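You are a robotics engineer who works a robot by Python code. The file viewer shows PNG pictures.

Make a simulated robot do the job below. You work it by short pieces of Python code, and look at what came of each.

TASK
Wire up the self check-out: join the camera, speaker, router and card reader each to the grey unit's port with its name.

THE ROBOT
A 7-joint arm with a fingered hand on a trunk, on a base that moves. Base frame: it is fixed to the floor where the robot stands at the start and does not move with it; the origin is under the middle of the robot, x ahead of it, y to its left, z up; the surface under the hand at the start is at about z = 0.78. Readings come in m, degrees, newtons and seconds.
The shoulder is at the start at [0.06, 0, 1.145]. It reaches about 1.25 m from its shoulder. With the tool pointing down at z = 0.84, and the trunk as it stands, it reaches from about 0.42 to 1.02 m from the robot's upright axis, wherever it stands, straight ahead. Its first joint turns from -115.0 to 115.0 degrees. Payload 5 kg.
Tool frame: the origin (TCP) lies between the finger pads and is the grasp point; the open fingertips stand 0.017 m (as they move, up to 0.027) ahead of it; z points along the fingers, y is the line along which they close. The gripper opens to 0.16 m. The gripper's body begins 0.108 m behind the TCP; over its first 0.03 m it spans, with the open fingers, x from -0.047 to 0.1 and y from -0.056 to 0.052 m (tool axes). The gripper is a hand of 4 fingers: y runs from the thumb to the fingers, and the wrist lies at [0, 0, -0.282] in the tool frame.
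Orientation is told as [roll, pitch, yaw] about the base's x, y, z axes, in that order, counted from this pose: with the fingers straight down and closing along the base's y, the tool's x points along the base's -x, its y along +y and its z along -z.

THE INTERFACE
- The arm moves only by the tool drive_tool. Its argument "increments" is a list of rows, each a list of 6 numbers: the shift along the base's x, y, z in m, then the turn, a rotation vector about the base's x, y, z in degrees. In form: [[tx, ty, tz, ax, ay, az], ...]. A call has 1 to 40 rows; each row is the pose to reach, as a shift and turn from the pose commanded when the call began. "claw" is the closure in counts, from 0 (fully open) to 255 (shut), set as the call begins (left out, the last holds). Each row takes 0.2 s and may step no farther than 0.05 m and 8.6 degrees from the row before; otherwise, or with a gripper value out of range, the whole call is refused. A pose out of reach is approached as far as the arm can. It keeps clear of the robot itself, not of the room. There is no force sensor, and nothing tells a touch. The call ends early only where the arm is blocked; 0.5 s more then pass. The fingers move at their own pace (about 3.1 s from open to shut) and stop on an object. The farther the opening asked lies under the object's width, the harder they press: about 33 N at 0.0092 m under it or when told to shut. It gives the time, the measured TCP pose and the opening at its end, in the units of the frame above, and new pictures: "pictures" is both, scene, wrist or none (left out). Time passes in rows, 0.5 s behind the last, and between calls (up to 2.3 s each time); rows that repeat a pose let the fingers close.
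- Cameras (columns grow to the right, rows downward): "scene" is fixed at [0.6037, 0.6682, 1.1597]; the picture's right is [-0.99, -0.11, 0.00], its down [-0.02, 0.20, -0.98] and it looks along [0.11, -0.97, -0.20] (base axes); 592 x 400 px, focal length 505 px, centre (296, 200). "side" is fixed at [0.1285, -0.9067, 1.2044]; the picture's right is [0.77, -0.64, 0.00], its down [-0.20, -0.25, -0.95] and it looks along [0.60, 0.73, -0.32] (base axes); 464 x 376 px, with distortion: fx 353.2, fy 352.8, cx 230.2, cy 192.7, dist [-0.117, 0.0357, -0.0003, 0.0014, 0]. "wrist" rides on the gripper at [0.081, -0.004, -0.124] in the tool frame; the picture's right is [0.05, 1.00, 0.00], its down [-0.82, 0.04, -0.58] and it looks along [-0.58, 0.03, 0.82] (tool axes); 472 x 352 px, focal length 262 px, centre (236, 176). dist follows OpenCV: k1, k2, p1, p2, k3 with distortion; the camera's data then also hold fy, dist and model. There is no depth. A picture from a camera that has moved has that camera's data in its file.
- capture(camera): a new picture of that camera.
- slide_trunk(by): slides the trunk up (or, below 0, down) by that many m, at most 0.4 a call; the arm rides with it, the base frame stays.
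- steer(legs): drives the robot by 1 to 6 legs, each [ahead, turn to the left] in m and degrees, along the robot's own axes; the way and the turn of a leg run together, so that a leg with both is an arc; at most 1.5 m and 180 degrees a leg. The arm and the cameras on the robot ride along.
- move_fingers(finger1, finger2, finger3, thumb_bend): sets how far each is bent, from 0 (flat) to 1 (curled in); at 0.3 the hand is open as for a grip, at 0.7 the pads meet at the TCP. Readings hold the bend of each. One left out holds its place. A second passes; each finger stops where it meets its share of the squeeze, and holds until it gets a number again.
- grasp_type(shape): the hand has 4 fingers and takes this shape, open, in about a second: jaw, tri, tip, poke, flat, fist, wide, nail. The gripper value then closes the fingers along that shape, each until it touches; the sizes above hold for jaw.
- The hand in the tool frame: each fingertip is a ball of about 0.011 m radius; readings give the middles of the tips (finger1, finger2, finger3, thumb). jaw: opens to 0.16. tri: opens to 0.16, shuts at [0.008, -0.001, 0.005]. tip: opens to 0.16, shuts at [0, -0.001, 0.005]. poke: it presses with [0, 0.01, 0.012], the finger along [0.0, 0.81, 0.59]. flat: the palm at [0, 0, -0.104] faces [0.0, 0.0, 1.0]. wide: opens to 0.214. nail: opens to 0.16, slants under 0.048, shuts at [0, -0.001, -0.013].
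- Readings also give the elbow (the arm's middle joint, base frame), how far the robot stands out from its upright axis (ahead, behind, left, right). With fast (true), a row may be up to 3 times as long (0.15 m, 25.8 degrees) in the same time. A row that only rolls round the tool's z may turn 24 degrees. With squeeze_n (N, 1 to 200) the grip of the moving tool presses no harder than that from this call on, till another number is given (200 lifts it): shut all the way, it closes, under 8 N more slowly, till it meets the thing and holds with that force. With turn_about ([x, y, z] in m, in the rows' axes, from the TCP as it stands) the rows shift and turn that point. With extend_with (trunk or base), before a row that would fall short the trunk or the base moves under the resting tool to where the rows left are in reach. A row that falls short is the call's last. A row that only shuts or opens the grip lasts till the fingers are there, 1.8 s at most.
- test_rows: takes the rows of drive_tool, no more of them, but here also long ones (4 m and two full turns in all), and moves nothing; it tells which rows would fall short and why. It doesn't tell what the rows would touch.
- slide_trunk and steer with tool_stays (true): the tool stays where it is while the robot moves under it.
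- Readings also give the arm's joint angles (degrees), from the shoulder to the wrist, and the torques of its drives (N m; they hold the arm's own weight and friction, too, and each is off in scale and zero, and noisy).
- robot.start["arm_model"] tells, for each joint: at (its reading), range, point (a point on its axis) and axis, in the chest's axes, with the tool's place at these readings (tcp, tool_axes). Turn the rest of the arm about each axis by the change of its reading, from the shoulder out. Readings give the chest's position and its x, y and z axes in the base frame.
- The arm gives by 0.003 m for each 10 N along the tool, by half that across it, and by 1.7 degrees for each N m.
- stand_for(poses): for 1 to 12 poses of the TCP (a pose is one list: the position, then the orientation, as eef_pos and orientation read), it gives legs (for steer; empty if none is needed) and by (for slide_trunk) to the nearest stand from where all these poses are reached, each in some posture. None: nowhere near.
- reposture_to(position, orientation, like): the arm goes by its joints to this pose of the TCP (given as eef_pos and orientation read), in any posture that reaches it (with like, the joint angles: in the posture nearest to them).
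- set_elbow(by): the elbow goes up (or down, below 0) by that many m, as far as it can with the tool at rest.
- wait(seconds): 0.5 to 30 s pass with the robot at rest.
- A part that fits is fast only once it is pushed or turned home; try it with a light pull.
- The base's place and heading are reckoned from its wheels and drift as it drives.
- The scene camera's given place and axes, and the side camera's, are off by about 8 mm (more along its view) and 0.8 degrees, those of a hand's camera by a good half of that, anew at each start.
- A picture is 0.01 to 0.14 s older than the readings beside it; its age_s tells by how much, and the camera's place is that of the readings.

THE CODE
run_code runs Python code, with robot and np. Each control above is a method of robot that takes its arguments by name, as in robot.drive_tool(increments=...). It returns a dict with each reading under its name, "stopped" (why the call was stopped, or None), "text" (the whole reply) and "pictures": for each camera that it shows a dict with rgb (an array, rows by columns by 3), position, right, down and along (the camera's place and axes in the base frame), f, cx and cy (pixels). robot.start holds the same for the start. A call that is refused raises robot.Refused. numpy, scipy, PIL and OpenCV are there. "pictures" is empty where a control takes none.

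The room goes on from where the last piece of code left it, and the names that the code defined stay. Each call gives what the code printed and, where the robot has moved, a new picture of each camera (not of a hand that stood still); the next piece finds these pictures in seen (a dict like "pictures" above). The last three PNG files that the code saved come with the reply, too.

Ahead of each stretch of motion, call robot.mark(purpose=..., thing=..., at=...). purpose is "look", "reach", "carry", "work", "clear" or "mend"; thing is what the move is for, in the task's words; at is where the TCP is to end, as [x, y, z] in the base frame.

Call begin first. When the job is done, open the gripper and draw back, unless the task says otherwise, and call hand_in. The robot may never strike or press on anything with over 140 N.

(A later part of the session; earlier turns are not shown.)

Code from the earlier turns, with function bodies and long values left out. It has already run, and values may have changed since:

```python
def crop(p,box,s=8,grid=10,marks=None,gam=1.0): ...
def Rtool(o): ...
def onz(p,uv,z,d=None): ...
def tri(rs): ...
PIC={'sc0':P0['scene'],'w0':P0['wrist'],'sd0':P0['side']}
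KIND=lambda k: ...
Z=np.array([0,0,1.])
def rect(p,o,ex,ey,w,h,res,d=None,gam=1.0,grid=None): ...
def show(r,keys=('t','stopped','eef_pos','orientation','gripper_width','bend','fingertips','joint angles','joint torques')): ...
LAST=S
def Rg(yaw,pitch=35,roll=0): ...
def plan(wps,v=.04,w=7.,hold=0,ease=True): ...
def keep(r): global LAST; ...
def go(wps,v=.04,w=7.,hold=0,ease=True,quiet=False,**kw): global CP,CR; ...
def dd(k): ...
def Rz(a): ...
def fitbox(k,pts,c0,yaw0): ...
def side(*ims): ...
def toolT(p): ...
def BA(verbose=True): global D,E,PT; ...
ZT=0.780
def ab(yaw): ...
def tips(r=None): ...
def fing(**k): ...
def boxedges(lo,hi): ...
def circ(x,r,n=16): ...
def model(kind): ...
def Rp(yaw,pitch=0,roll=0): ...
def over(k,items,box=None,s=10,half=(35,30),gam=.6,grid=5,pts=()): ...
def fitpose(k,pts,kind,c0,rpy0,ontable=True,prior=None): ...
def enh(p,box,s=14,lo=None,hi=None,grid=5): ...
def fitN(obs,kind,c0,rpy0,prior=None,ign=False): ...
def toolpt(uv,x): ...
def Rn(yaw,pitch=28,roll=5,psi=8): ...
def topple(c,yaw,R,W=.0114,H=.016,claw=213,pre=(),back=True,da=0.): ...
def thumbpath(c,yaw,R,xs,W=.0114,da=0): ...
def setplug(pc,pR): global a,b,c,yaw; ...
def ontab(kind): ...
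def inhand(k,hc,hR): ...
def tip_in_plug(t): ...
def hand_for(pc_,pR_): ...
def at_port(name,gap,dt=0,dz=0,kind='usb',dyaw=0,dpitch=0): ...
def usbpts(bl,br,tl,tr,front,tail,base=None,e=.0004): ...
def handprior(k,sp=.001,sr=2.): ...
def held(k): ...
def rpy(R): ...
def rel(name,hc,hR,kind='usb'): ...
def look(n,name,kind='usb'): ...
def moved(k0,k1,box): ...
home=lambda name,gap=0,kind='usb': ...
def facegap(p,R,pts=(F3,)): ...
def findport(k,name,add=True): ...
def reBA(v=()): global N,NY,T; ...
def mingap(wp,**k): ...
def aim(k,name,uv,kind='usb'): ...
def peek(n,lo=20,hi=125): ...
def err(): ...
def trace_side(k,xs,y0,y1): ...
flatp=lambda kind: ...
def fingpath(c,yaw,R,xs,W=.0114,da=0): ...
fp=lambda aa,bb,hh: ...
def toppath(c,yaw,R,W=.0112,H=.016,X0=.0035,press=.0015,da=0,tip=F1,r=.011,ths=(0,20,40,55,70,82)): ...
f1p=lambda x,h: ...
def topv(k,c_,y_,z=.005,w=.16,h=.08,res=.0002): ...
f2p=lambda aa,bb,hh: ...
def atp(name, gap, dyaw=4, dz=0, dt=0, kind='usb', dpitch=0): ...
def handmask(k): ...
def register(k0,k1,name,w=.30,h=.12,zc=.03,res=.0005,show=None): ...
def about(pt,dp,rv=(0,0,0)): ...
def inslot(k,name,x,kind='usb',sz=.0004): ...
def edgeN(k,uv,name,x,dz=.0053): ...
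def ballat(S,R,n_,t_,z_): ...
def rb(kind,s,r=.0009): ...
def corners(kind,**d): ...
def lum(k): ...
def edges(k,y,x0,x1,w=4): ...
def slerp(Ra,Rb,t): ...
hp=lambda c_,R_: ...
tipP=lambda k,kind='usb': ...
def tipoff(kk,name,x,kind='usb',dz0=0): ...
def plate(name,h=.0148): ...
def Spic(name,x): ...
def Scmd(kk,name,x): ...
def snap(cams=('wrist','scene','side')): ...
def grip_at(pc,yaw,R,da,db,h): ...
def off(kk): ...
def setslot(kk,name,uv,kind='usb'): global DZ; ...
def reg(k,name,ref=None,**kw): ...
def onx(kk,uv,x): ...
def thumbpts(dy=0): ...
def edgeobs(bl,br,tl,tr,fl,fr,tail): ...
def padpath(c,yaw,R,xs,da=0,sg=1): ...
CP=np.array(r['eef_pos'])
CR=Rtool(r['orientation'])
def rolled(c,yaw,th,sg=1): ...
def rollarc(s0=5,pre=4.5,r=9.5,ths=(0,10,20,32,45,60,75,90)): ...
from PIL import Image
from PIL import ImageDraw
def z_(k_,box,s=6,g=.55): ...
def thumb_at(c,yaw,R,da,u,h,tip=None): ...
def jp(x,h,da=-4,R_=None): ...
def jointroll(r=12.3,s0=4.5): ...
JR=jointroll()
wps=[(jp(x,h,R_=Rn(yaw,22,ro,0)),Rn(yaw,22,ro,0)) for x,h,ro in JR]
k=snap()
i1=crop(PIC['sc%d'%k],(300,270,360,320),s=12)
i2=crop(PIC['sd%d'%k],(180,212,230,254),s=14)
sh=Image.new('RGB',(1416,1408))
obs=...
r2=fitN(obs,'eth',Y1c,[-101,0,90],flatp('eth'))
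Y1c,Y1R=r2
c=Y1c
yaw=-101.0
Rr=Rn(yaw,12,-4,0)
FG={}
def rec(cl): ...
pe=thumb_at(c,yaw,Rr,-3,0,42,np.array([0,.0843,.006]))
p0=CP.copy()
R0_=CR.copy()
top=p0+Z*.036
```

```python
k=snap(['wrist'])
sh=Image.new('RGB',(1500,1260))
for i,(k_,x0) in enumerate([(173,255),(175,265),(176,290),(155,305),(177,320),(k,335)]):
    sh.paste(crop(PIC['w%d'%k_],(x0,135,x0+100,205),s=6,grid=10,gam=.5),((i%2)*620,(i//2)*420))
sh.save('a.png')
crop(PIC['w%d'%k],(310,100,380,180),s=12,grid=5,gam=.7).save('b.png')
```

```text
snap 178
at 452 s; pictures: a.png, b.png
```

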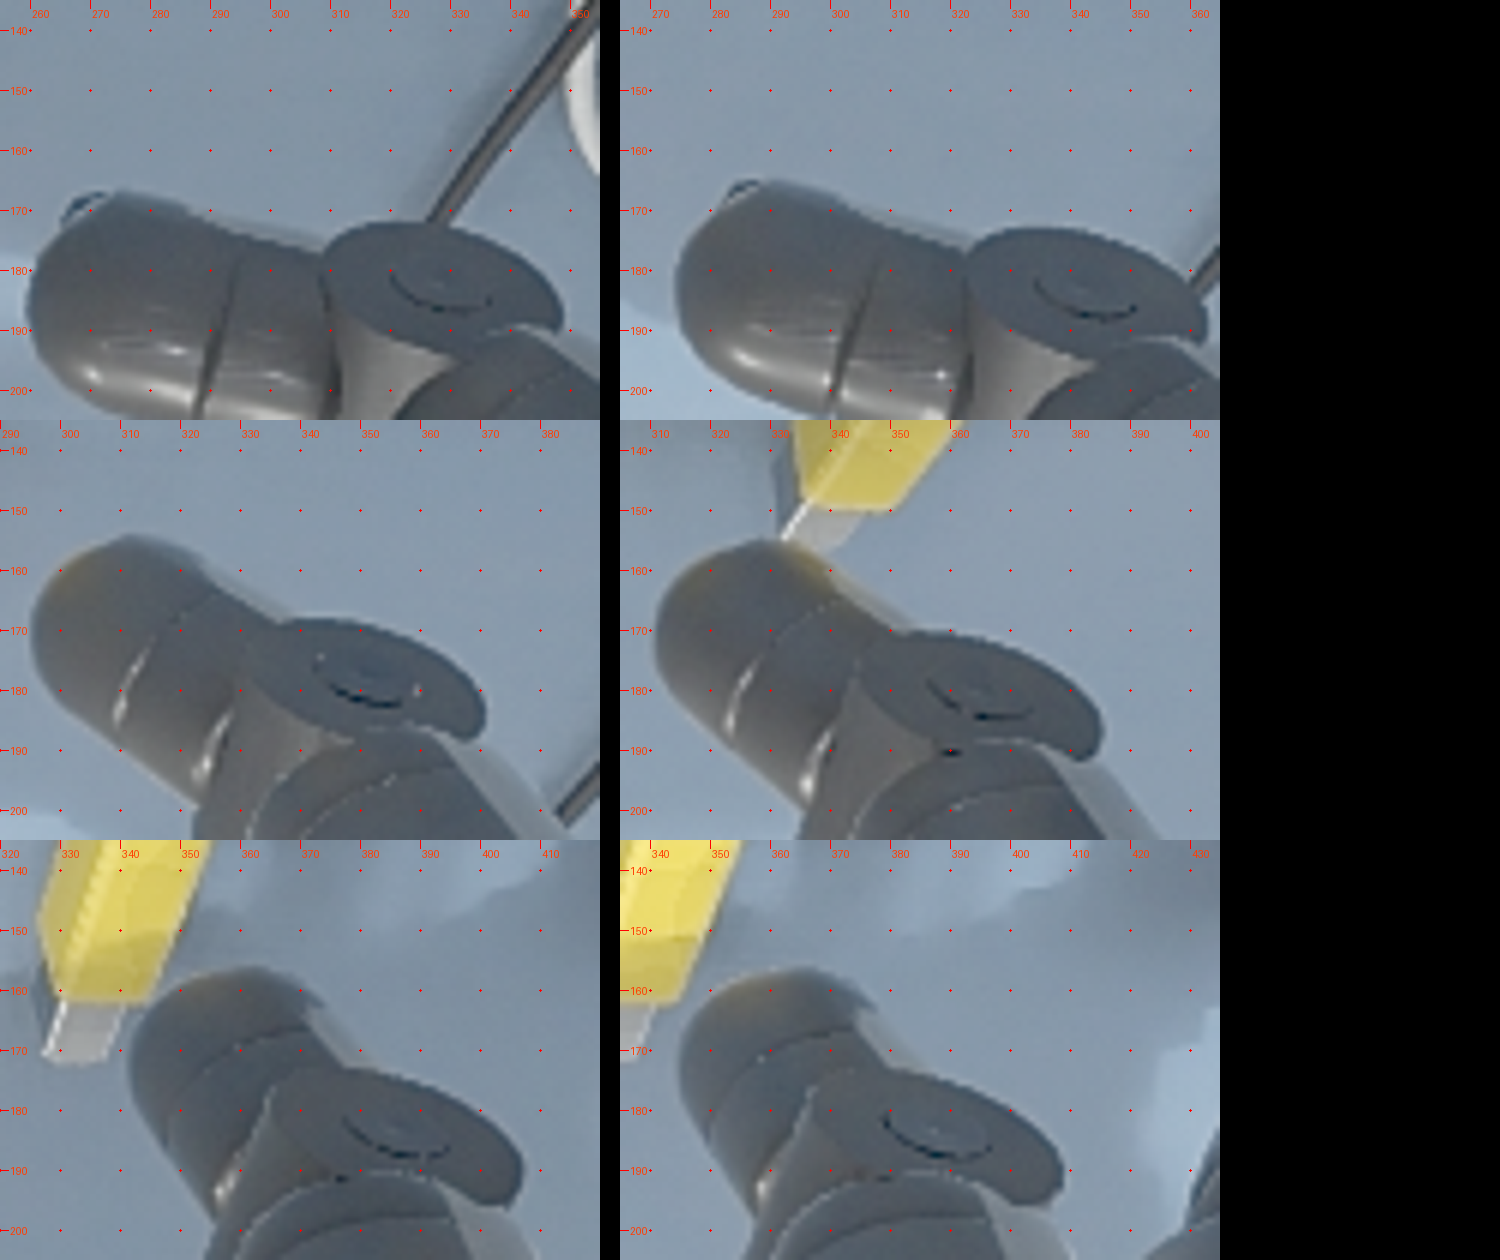

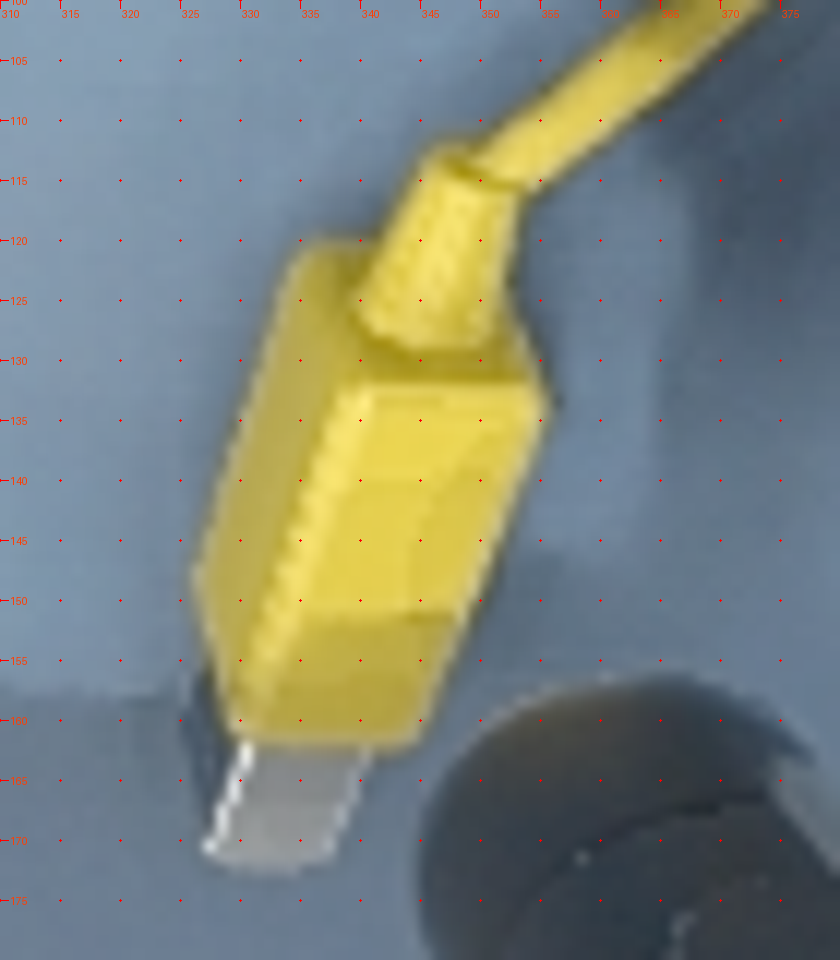

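```python
for k_,bl_,jt_ in [(173,(278,186),(328.5,182)),(175,(293,184),(342.5,183.5)),(176,(312,171),(351,178)),(155,(327.5,171.5),(365,180.5)),(177,(358,173),(386,183.5)),(178,(361,173),(388,184))]:
    B=onx('w%d'%k_,bl_,0);J=onx('w%d'%k_,jt_,0.0095)
    print(k_,(B[1:]*1000).round(1),(J[1:]*1000).round(1),'alpha',round(np.degrees(np.arctan2(J[1]-B[1],B[2]-J[2]))),round(np.linalg.norm(J[1:]-B[1:])*1000,1))
obs={'w178':edgeobs((334.3,120),(None,None),(338.5,132.2),(356,132.5),(329,162),(344.7,162.3),(349.2,114))}
r2=fitN(obs,'eth',Y1c,[-101,0,90],flatp('eth'))
print(onz(PIC['w178'],(178,100),0.79) if False else '')
```

```text
173 [ 27.5 -10.8] [ 52.2 -18.1] alpha 73 25.8
175 [36.6 -8.2] [ 59.5 -19. ] alpha 65 25.3
176 [51.5  6.7] [ 66.2 -13.4] alpha 36 24.9
155 [61.5  6.9] [ 73.3 -15.2] alpha 28 25.1
177 [81.1  6.8] [ 84.  -17.2] alpha 7 24.2
178 [83.1  6.9] [ 85.  -17.6] alpha 4 24.6
[  0.6337  -0.1801   0.7885 -97.2237  -1.7443  90.212 ] sd [0.2 0.3 0.3 0.6 0.8 0.9] [ 0.4 -0.2  0.7 -0.1 -0.1  0.7  1.5 -1.2 -1.3 -0.5 -1.   0.8  0.4  1.5 -0.2]
at 452 s; pictures: none, as the robot has not moved
```

```python
Y1c,Y1R=r2; c=Y1c; yaw=-98.0; a,b=ab(yaw)
F20=np.array([0,.0840,.0064])
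Rr=Rn(yaw,12,6,0)
def fp(x,h,R_,tip,da=-3): return thumb_at(c,yaw,R_,da,x-5.6,h,tip)
arc=[(6,32),(6,23.3)]+[tuple(x) for x in rollarc(s0=6,pre=3.0,r=10.5)[1:]]
print(np.round(arc,1))
robot.mark(purpose='work',thing='yellow router cable plug (turn it flat)',at=[float(x) for x in fp(*arc[-1],Rr,F20)])
go([(fp(x,h,Rr,F20),Rr) for x,h in arc],v=[.008,.004]+[.003]*7,w=4,hold=1)
print(LAST['fingertips'],LAST['joint torques']); err()
k=snap()
def views(k,wb=(290,100,420,200),scb=(305,275,365,325),sdb=(178,214,228,256)):
    crop(PIC['w%d'%k],wb,s=9,grid=5,gam=.6).save('a.png')
    i1=crop(PIC['sc%d'%k],scb,s=12);i2=crop(PIC['sd%d'%k],sdb,s=14)
    sh=Image.new('RGB',(1420,600));sh.paste(i1,(0,0));sh.paste(i2,(720,0));sh.save('b.png')
views(k)
```

```text
[[  6.   32. ]
 [  6.   23.3]
 [  3.1  24.5]
 [  0.   25.2]
 [ -4.   25.7]
 [ -8.3  25.4]
 [-13.1  23.8]
 [-17.3  21. ]
 [-20.6  17.2]]
{'t': 456.0, 'stopped': None, 'eef_pos': [0.5243, -0.1611, 0.7966], 'orientation': [7.0, -11.9, -99.6], 'gripper_width': 0.1477, 'bend': [0.01, 0.32, 0.02, 0.33], 'fingertips': [[0.0308, 0.1251, -0.0151], [-0.0002, 0.0865, 0.0055], [-0.0304, 0.1229, -0.013], [-0.0006, -0.0871, 0.004]], 'joint angles': [-0.7, 51.3, -14.2, 130.2, 8.2, -7.3, -7.1], 'joint torques': [-0.99, -34.46, -9.02, -3.69, -0.08, -0.2, -0.55]}
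rows 18 err mm [-0.7 -0.7  1.9] deg [-0.11 -0.84 -0.15]
[[0.0308, 0.1251, -0.0151], [-0.0002, 0.0865, 0.0055], [-0.0304, 0.1229, -0.013], [-0.0006, -0.0871, 0.004]] [-0.99, -34.46, -9.02, -3.69, -0.08, -0.2, -0.55]
short by N,T,Z [ 0.4  0.8 -1.9]
snap 179
at 456 s; pictures: scene, wrist, side, a.png, b.png
```

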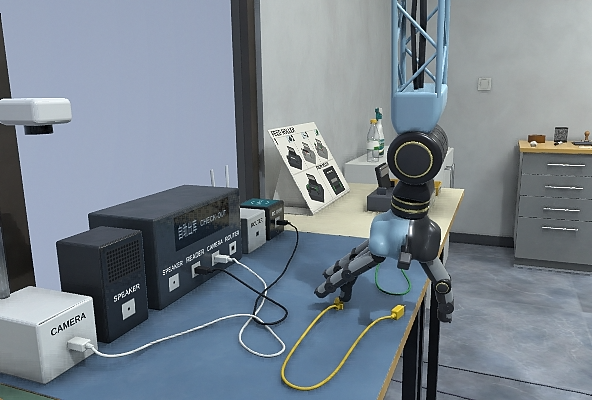

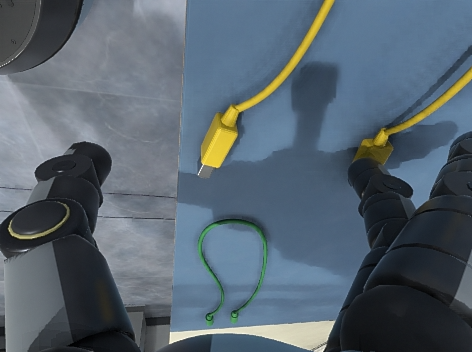

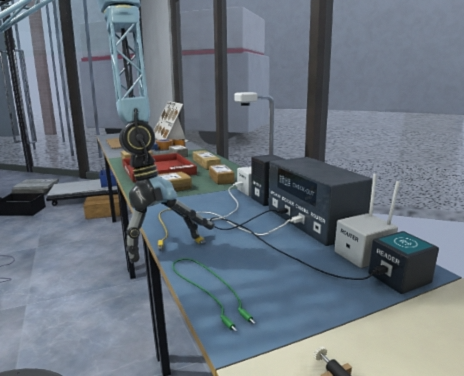

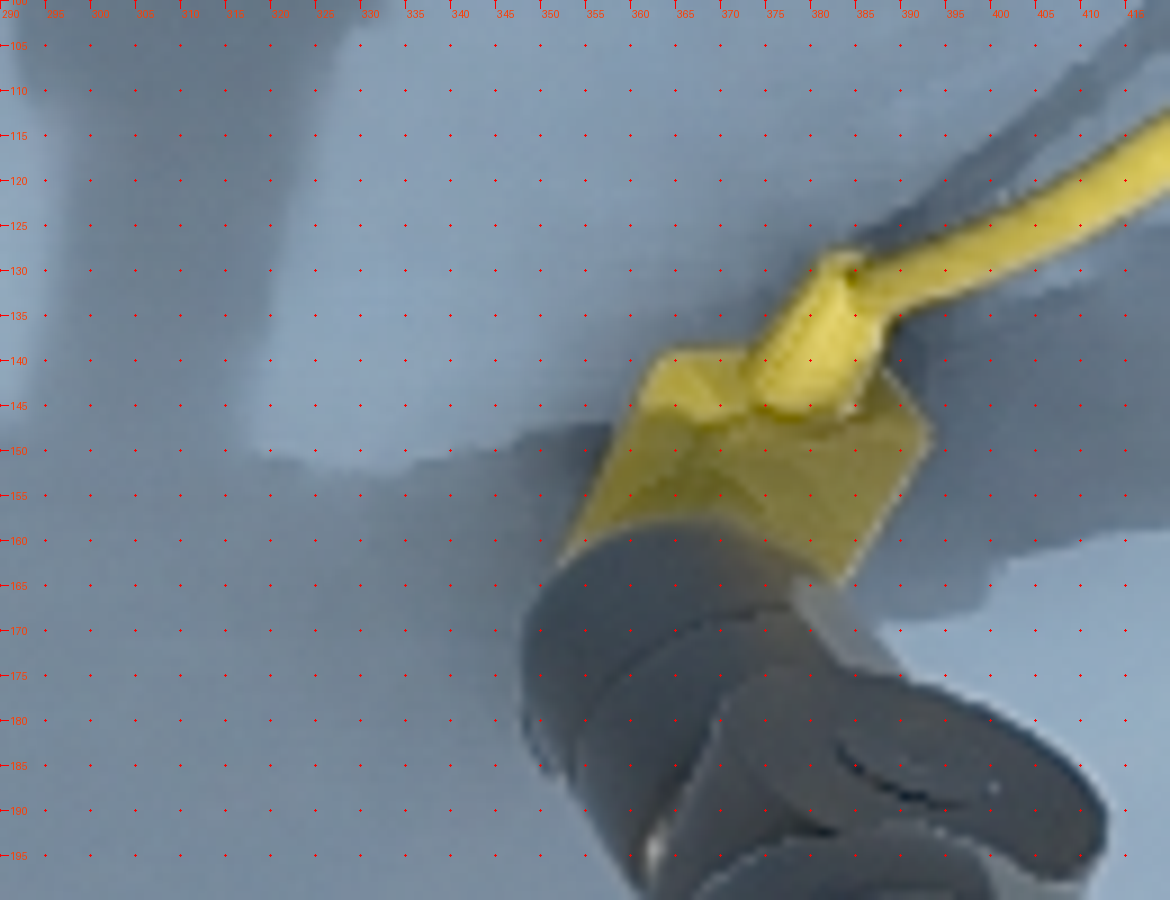

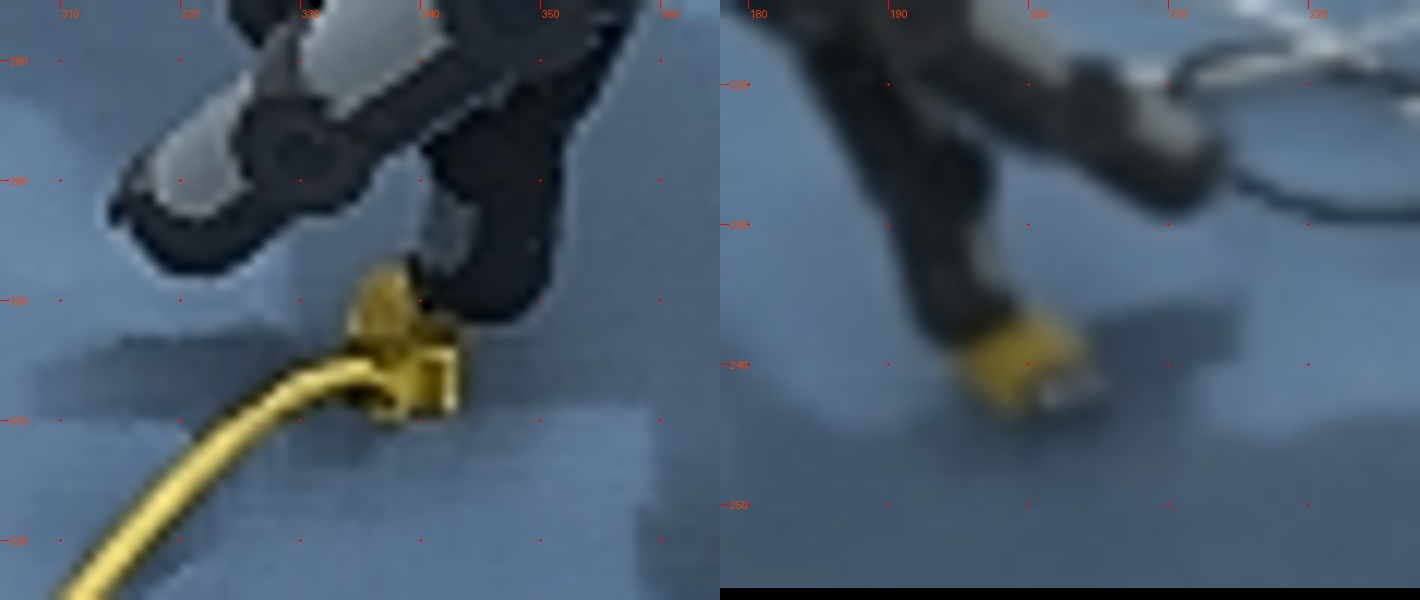

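```python
print(usbpts((1,1),(2,2),(3,3),(4,4),None,(6,6)))
obs={'w179':{('p',-0.0131,-0.0076,-0.0052):(363.3,138.8),('p',-0.0133,-0.0078,0.0054):(369,147.5),('p',-0.0133,0.0078,0.0054):(393.7,147.8),('p',-0.0225,0,0):(385,131.8)}}
r3=fitN(obs,'eth',c-b*.0136-Z*.0024,[-98,0,0],ontab('eth'))
def relp(P,pc,yaw):
    a,b=ab(yaw); d=P-np.r_[pc[:2],ZT]; return (np.array([d@a,d@b,d[2]])*1000).round(1)
def NTf(ball,al):
    al=np.radians(al); return np.array(ball)+np.array([0,.0105*np.cos(al)-.010*np.sin(al),.010*np.cos(al)+.0105*np.sin(al)])
def where(pc,yaw,al):
    Rt=Rtool(LAST['orientation']) if False else toolT(PIC['w%d'%k])[0]; pt=np.array(LAST['eef_pos'])
    f=np.array(LAST['fingertips'])
    print('ball',relp(pt+Rt@f[1],pc,yaw),'nail',relp(pt+Rt@NTf(f[1],al),pc,yaw),'thumb',relp(pt+Rt@f[3],pc,yaw),'f1',relp(pt+Rt@f[0],pc,yaw))
where(r3[0],-99,2)
over('w179',[('eth',r3[0],r3[1])],box=(335,115,415,195),s=12).save('a.png')
```

```text
{('p', -0.0131, -0.008, -0.0052): (1, 1), ('p', -0.0131, 0.008, -0.0052): (2, 2), ('p', -0.0135, -0.008, 0.0056): (3, 3), ('p', -0.0135, 0.008, 0.0056): (4, 4), ('p', 0.0131, 0, 0.0052): (None, None), ('p', -0.0225, 0, 0): (6, 6)}
[  0.6194  -0.176    0.787  -97.9352  -3.0135   5.3252] sd [0.6 0.4 0.8 1.9 2.5 2. ] [ 0.1 -1.   0.9  1.1  0.3  1.6 -1.2 -1.6 -0.1]
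ball [ 0.3 -9.7 21.4] nail [ 2.3  1.6 12.5] thumb [   2.8 -182.2    2.7] f1 [-34.8  26.6  39.5]
at 456 s; pictures: a.png
```

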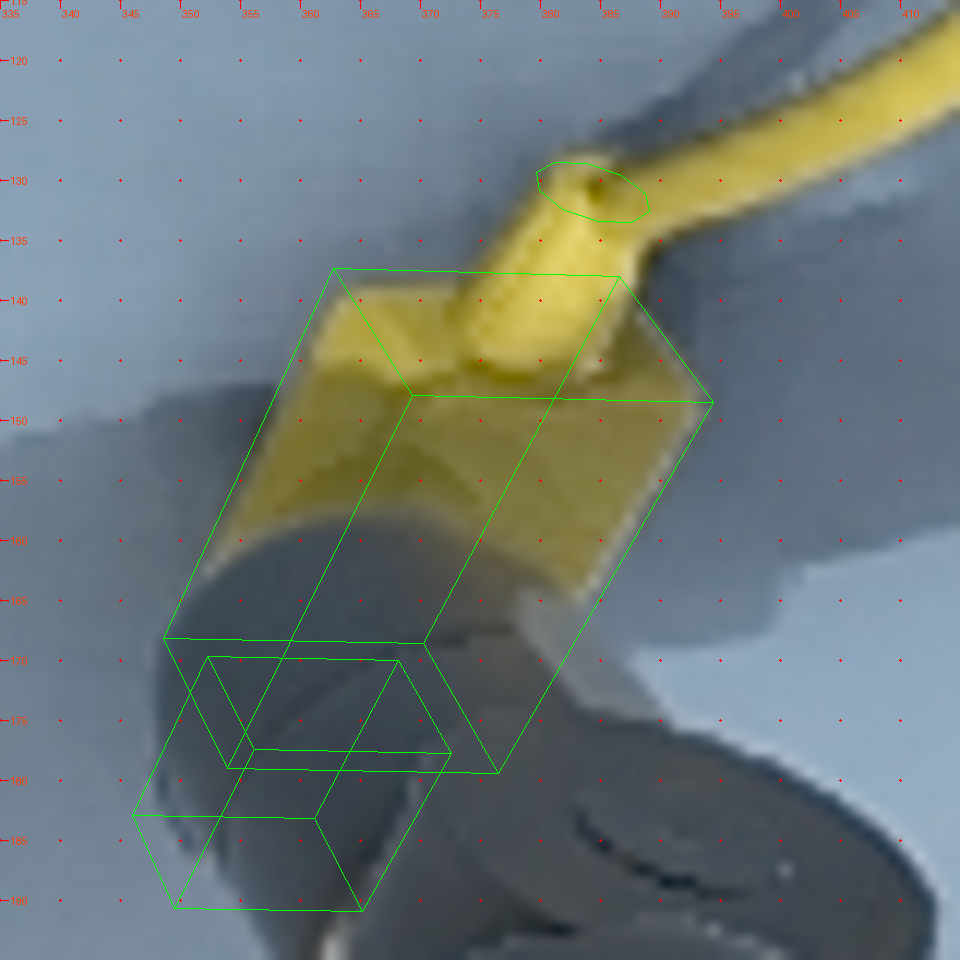

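```python
pc=r3[0].copy(); yaw=-98.0; a,b=ab(yaw)
CL=[20,56,92,125,172,188,202,222,235]
BY=[84.2,73,61.8,51.5,36.3,31.3,27,20.8,16.7]; BZ=[6.4,6.2,5.6,5.8,-9.6,-10.3,-11.7,-11.9,-11.6]; AL=[4,18,28,36,65,70,73,75,76]
def NT(cl): return NTf([0,np.interp(cl,CL,BY)*.001,np.interp(cl,CL,BZ)*.001],np.interp(cl,CL,AL))
def nailat(cl,R_,da,u,h): return (thumb_at(pc,yaw,R_,da,u,h,NT(cl)),R_)
robot.mark(purpose='reach',thing='yellow router cable plug',at=[float(x) for x in nailat(222,Rn(yaw,32,8,0),-6,12,8)[0]])
wps=[nailat(cl,Rn(yaw,12,ro,0),da,u,h) for cl,ro,da,u,h in [(40,2.5,1,1,12.0),(60,-1.5,0,.5,12.3),(80,-5,-1,0,12.6)]]
print(len(plan(wps,.03,7,0,False)))
go(wps,v=.03,w=7,ease=False,hold=1,claw=80)
k=snap(); where(pc,yaw,25); views(k,wb=(270,100,400,200))
```

```text
2
{'t': 457.1, 'stopped': None, 'eef_pos': [0.5511, -0.1625, 0.8168], 'orientation': [-5.2, -12.1, -96.9], 'gripper_width': 0.1161, 'bend': [0.02, 0.42, 0.03, 0.4], 'fingertips': [[0.0308, 0.1251, -0.0151], [0.0007, 0.0664, 0.0071], [-0.0306, 0.1223, -0.0118], [-0.0004, -0.0709, 0.005]], 'joint angles': [-4.2, 51.2, -18.2, 120.0, 7.2, 15.4, -7.7], 'joint torques': [0.99, -39.19, -11.05, -5.76, -0.09, -0.28, -0.35]}
rows 3 err mm [-0.6 -1.1 -0.8] deg [-0.13  0.1   0.02]
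snap 180
ball [-2.9 -4.  23.8] nail [ 0.   0.1 10.2] thumb [  -2.5 -140.5   38.3] f1 [-36.9  55.9  33.8]
at 458 s; pictures: scene, wrist, side, a.png, b.png
```

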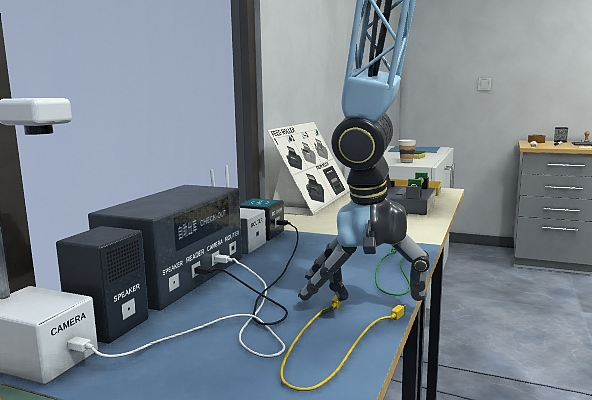

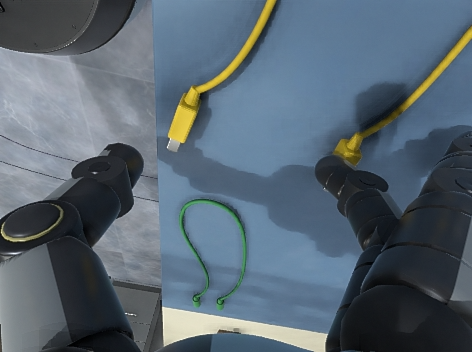

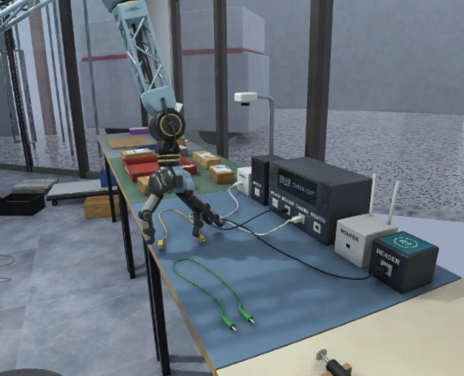

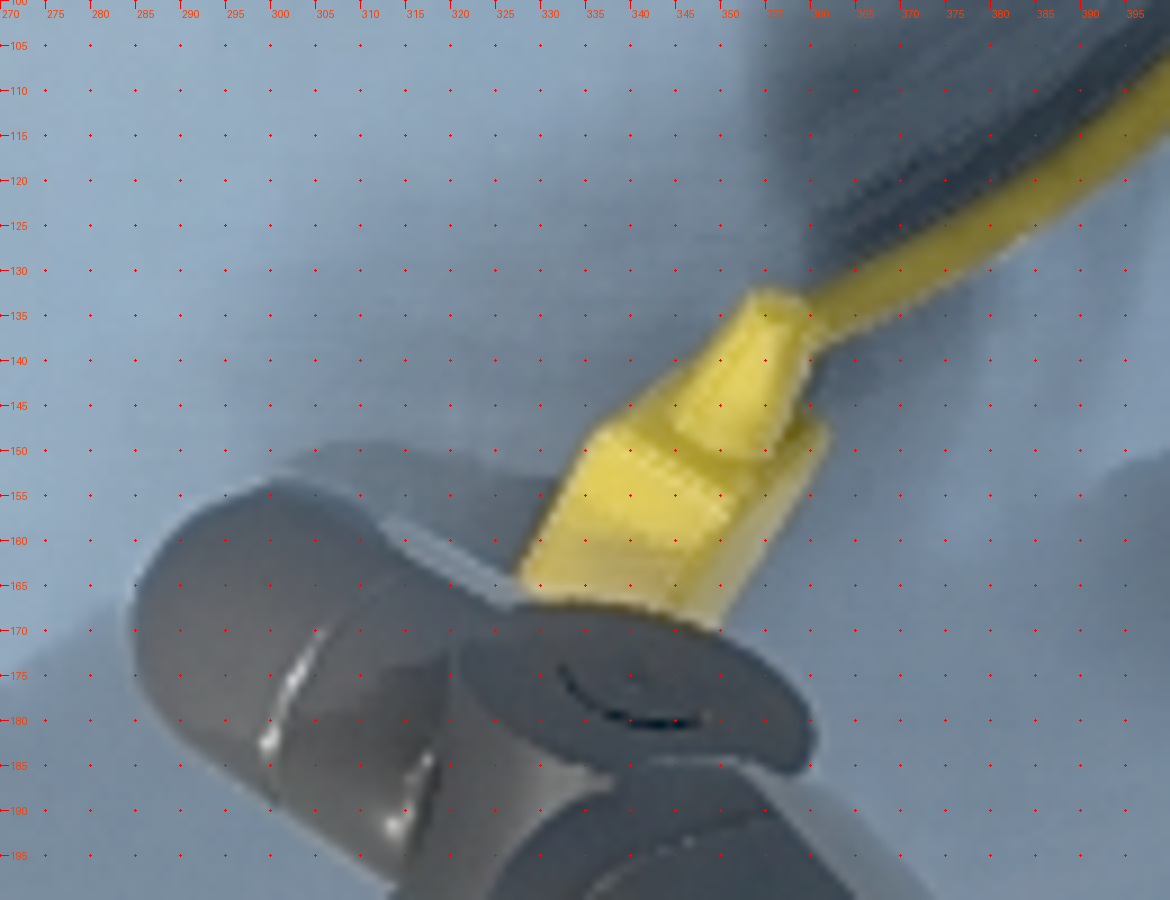

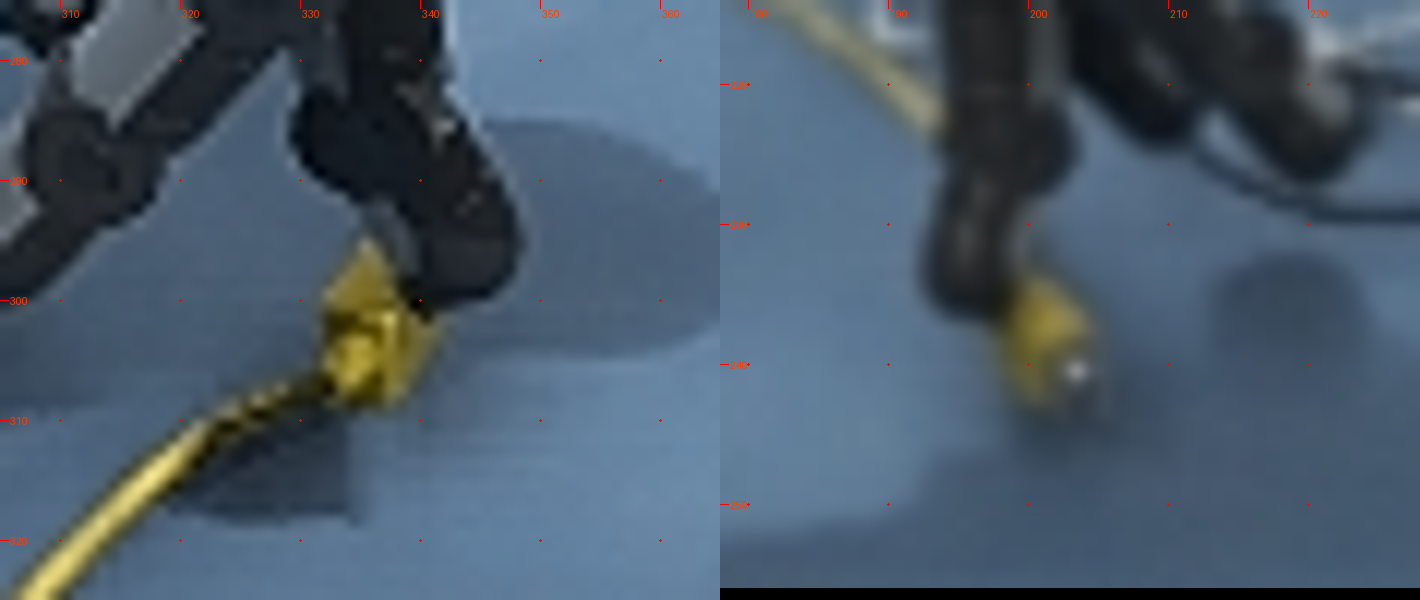

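```python
k=snap()
views(k,wb=(290,100,420,200))
sh=Image.new('RGB',(1416,352))
for i,k_ in enumerate([179,180,k]): sh.paste(Image.fromarray(((PIC['w%d'%k_]['rgb']/255.)**.6*255).astype('uint8')),(i*472,0))
sh.save('c.png')
print([PIC[x]['age_s'] for x in ('w180','sc180','sd180')])
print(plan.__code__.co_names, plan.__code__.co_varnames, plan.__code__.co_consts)
```

```text
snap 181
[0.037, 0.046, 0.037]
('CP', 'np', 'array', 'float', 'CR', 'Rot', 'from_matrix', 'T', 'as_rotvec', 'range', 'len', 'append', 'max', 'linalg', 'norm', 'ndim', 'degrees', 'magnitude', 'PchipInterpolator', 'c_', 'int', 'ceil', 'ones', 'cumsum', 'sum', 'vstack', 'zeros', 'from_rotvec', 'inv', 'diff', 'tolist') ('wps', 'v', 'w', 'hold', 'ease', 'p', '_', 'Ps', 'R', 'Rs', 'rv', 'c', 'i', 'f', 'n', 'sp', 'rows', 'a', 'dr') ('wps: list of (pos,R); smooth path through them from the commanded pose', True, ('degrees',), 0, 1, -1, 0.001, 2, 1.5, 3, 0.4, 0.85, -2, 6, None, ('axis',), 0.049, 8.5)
at 458 s; pictures: a.png, b.png, c.png
```

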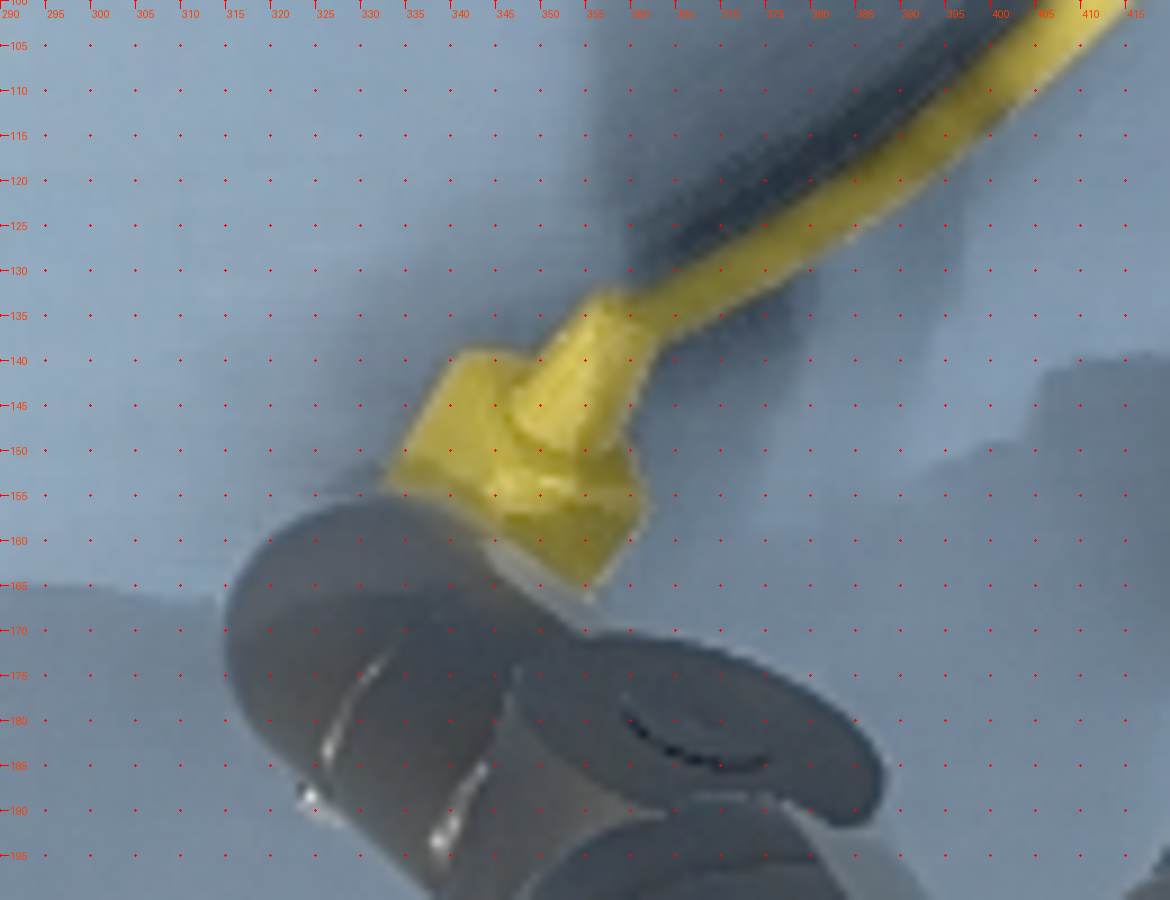

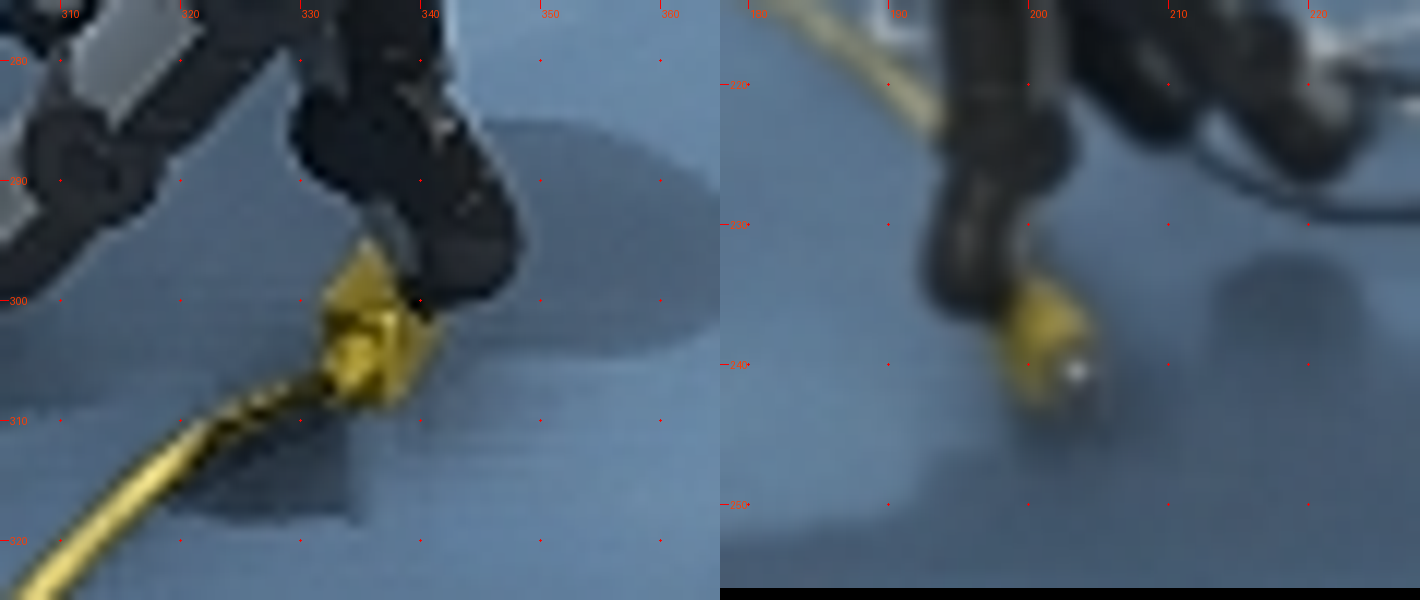

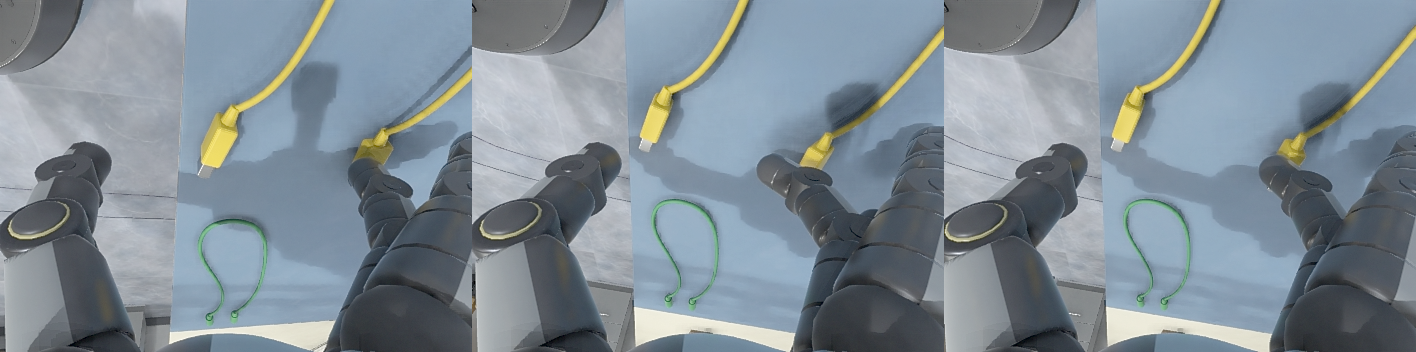

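```python
robot.mark(purpose='mend',thing='yellow router cable plug (turn it flat)',at=[float(x) for x in CP+Z*.02])
t0=LAST['t']
r=go([(CP+Z*.014-b*.002,CR)],v=.02,ease=False,claw=148,squeeze_n=8,quiet=True); print(LAST['t']-t0,LAST['fingertips'][1],LAST['fingertips'][3],LAST['gripper_width'])
r=go([(CP+Z*.003,slerp(CR,Rr,.15))],v=.02,ease=False,quiet=True); rec(148)
r=go([(CP+Z*.003,slerp(CR,Rr,.15))],v=.02,ease=False,claw=161,quiet=True); rec(161)
k=snap()
crop(PIC['w%d'%k],(260,90,400,200),s=9,grid=5,gam=.6).save('a.png')
```

```text
1.5 [0.0007, 0.0525, 0.0069] [-0.0005, -0.0548, 0.0046] 0.0907
snap 182
148 [0.0008, 0.044, 0.0027] [-0.0001, -0.0462, 0.0008] 0.067
snap 183
161 [0.0, 0.0383, -0.0014] [0.0001, -0.0418, -0.0037] 0.0622
snap 184
at 460 s; pictures: scene, wrist, side, a.png
```

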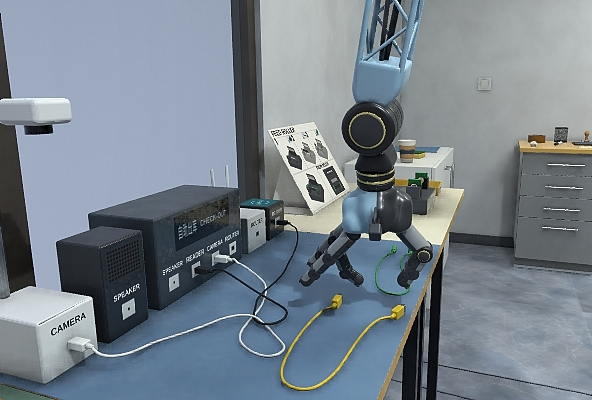

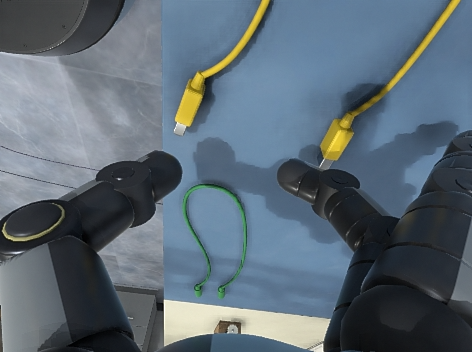

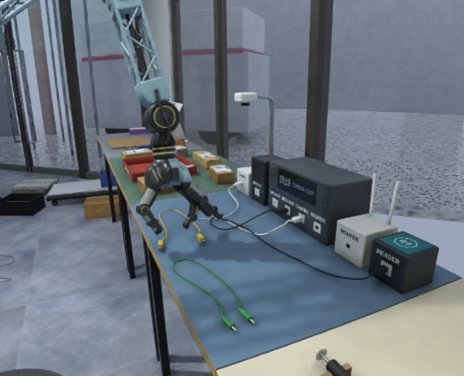

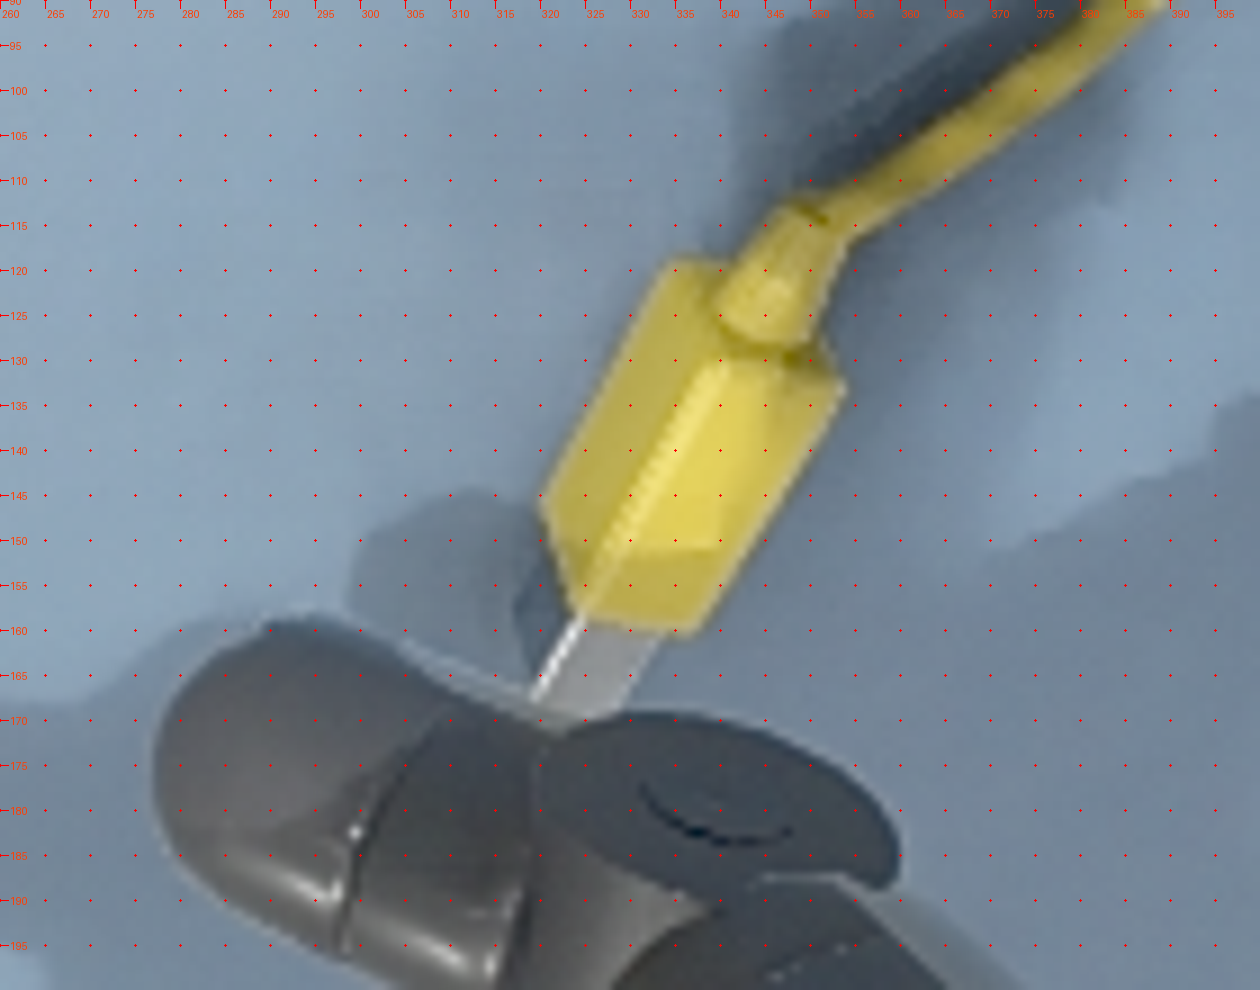

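```python
obs={'w184':edgeobs((334.3,118.5),(None,None),(338.3,130),(354.2,132.5),(323.2,158.3),(337,160.8),(350.3,114.3))}
obs['w184'][('p',0.0131,-0.0076,0.0056)]=(320,146)
r2=fitN(obs,'eth',Y1c,[-106,0,90],flatp('eth'))
CL=[20,56,92,125,135,148,161,172,180,188,202,222,235]
BY=[84.2,73.5,62.2,51.8,48.5,44,38.8,35.8,33.3,31.3,27,20.8,16.7]; BZ=[6.6,6.9,6.6,6.5,5.8,2.7,-2.3,-8,-10,-10.3,-11.7,-11.9,-11.6]; AL=[4,18,28,36,39,45,54,64,68,70,73,75,76]
```

```text
[   0.6236   -0.1784    0.7884 -104.6165   -1.1956   91.0465] sd [0.2 0.3 0.3 0.6 0.7 0.9] [-0.5 -0.6  1.   0.4  0.1  1.1  1.   0.  -0.6 -0.4 -0.8 -0.2 -0.1 -0.5  0.1  1.  -0.9]
at 460 s; pictures: none, as the robot has not moved
```

```python
Y1c,Y1R=r2; c=Y1c; yaw=-104.6; a,b=ab(yaw)
Rr=Rn(yaw,12,6,0); R1=Rn(yaw,12,1,0)
robot.mark(purpose='work',thing='yellow router cable plug (turn it flat)',at=[float(x) for x in fp(*arc[-1],Rr,F20)])
go([(fp(6,41,R1,F20),R1)],v=.004,w=1.2,claw=20,hold=0,quiet=True); print(LAST['t'],LAST['fingertips'][1],LAST['fingertips'][3])
if LAST['fingertips'][3][1]>-0.08:
    r=robot.wait(seconds=.5); keep(r); print(LAST['fingertips'][1],LAST['fingertips'][3])
pc=c-b*.0136
arc=[(6,32),(6,23.5)]+[tuple(x) for x in rollarc(s0=6,pre=2.8,r=10.5)[1:]]
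go([(fp(x,h,Rr,F20),Rr) for x,h in arc],v=[.008,.004]+[.003]*7,w=4,hold=1)
k=snap(); where(pc,yaw,2); views(k)
```

```text
462.2 [-0.001, 0.0843, 0.0063] [0.0005, -0.0871, 0.0034]
{'t': 466.1, 'stopped': None, 'eef_pos': [0.5179, -0.1476, 0.7964], 'orientation': [7.0, -12.0, -106.0], 'gripper_width': 0.1474, 'bend': [0.01, 0.32, 0.01, 0.33], 'fingertips': [[0.03, 0.125, -0.0143], [0.0, 0.0861, 0.0062], [-0.0296, 0.1246, -0.015], [0.0, -0.0854, 0.0044]], 'joint angles': [-3.9, 51.6, -15.3, 130.6, 12.1, -6.0, -2.1], 'joint torques': [-0.05, -33.36, -8.81, -2.98, -0.18, -0.45, -0.61]}
rows 17 err mm [ 0.  -1.2  1.5] deg [-0.3  -0.8   0.05]
snap 185
ball [ -1.8 -10.3  20.5] nail [ 0.4  1.  11.6] thumb [  -2.3 -180.8    2.1] f1 [-35.4  26.8  38.6]
at 466 s; pictures: scene, wrist, side, a.png, b.png
```

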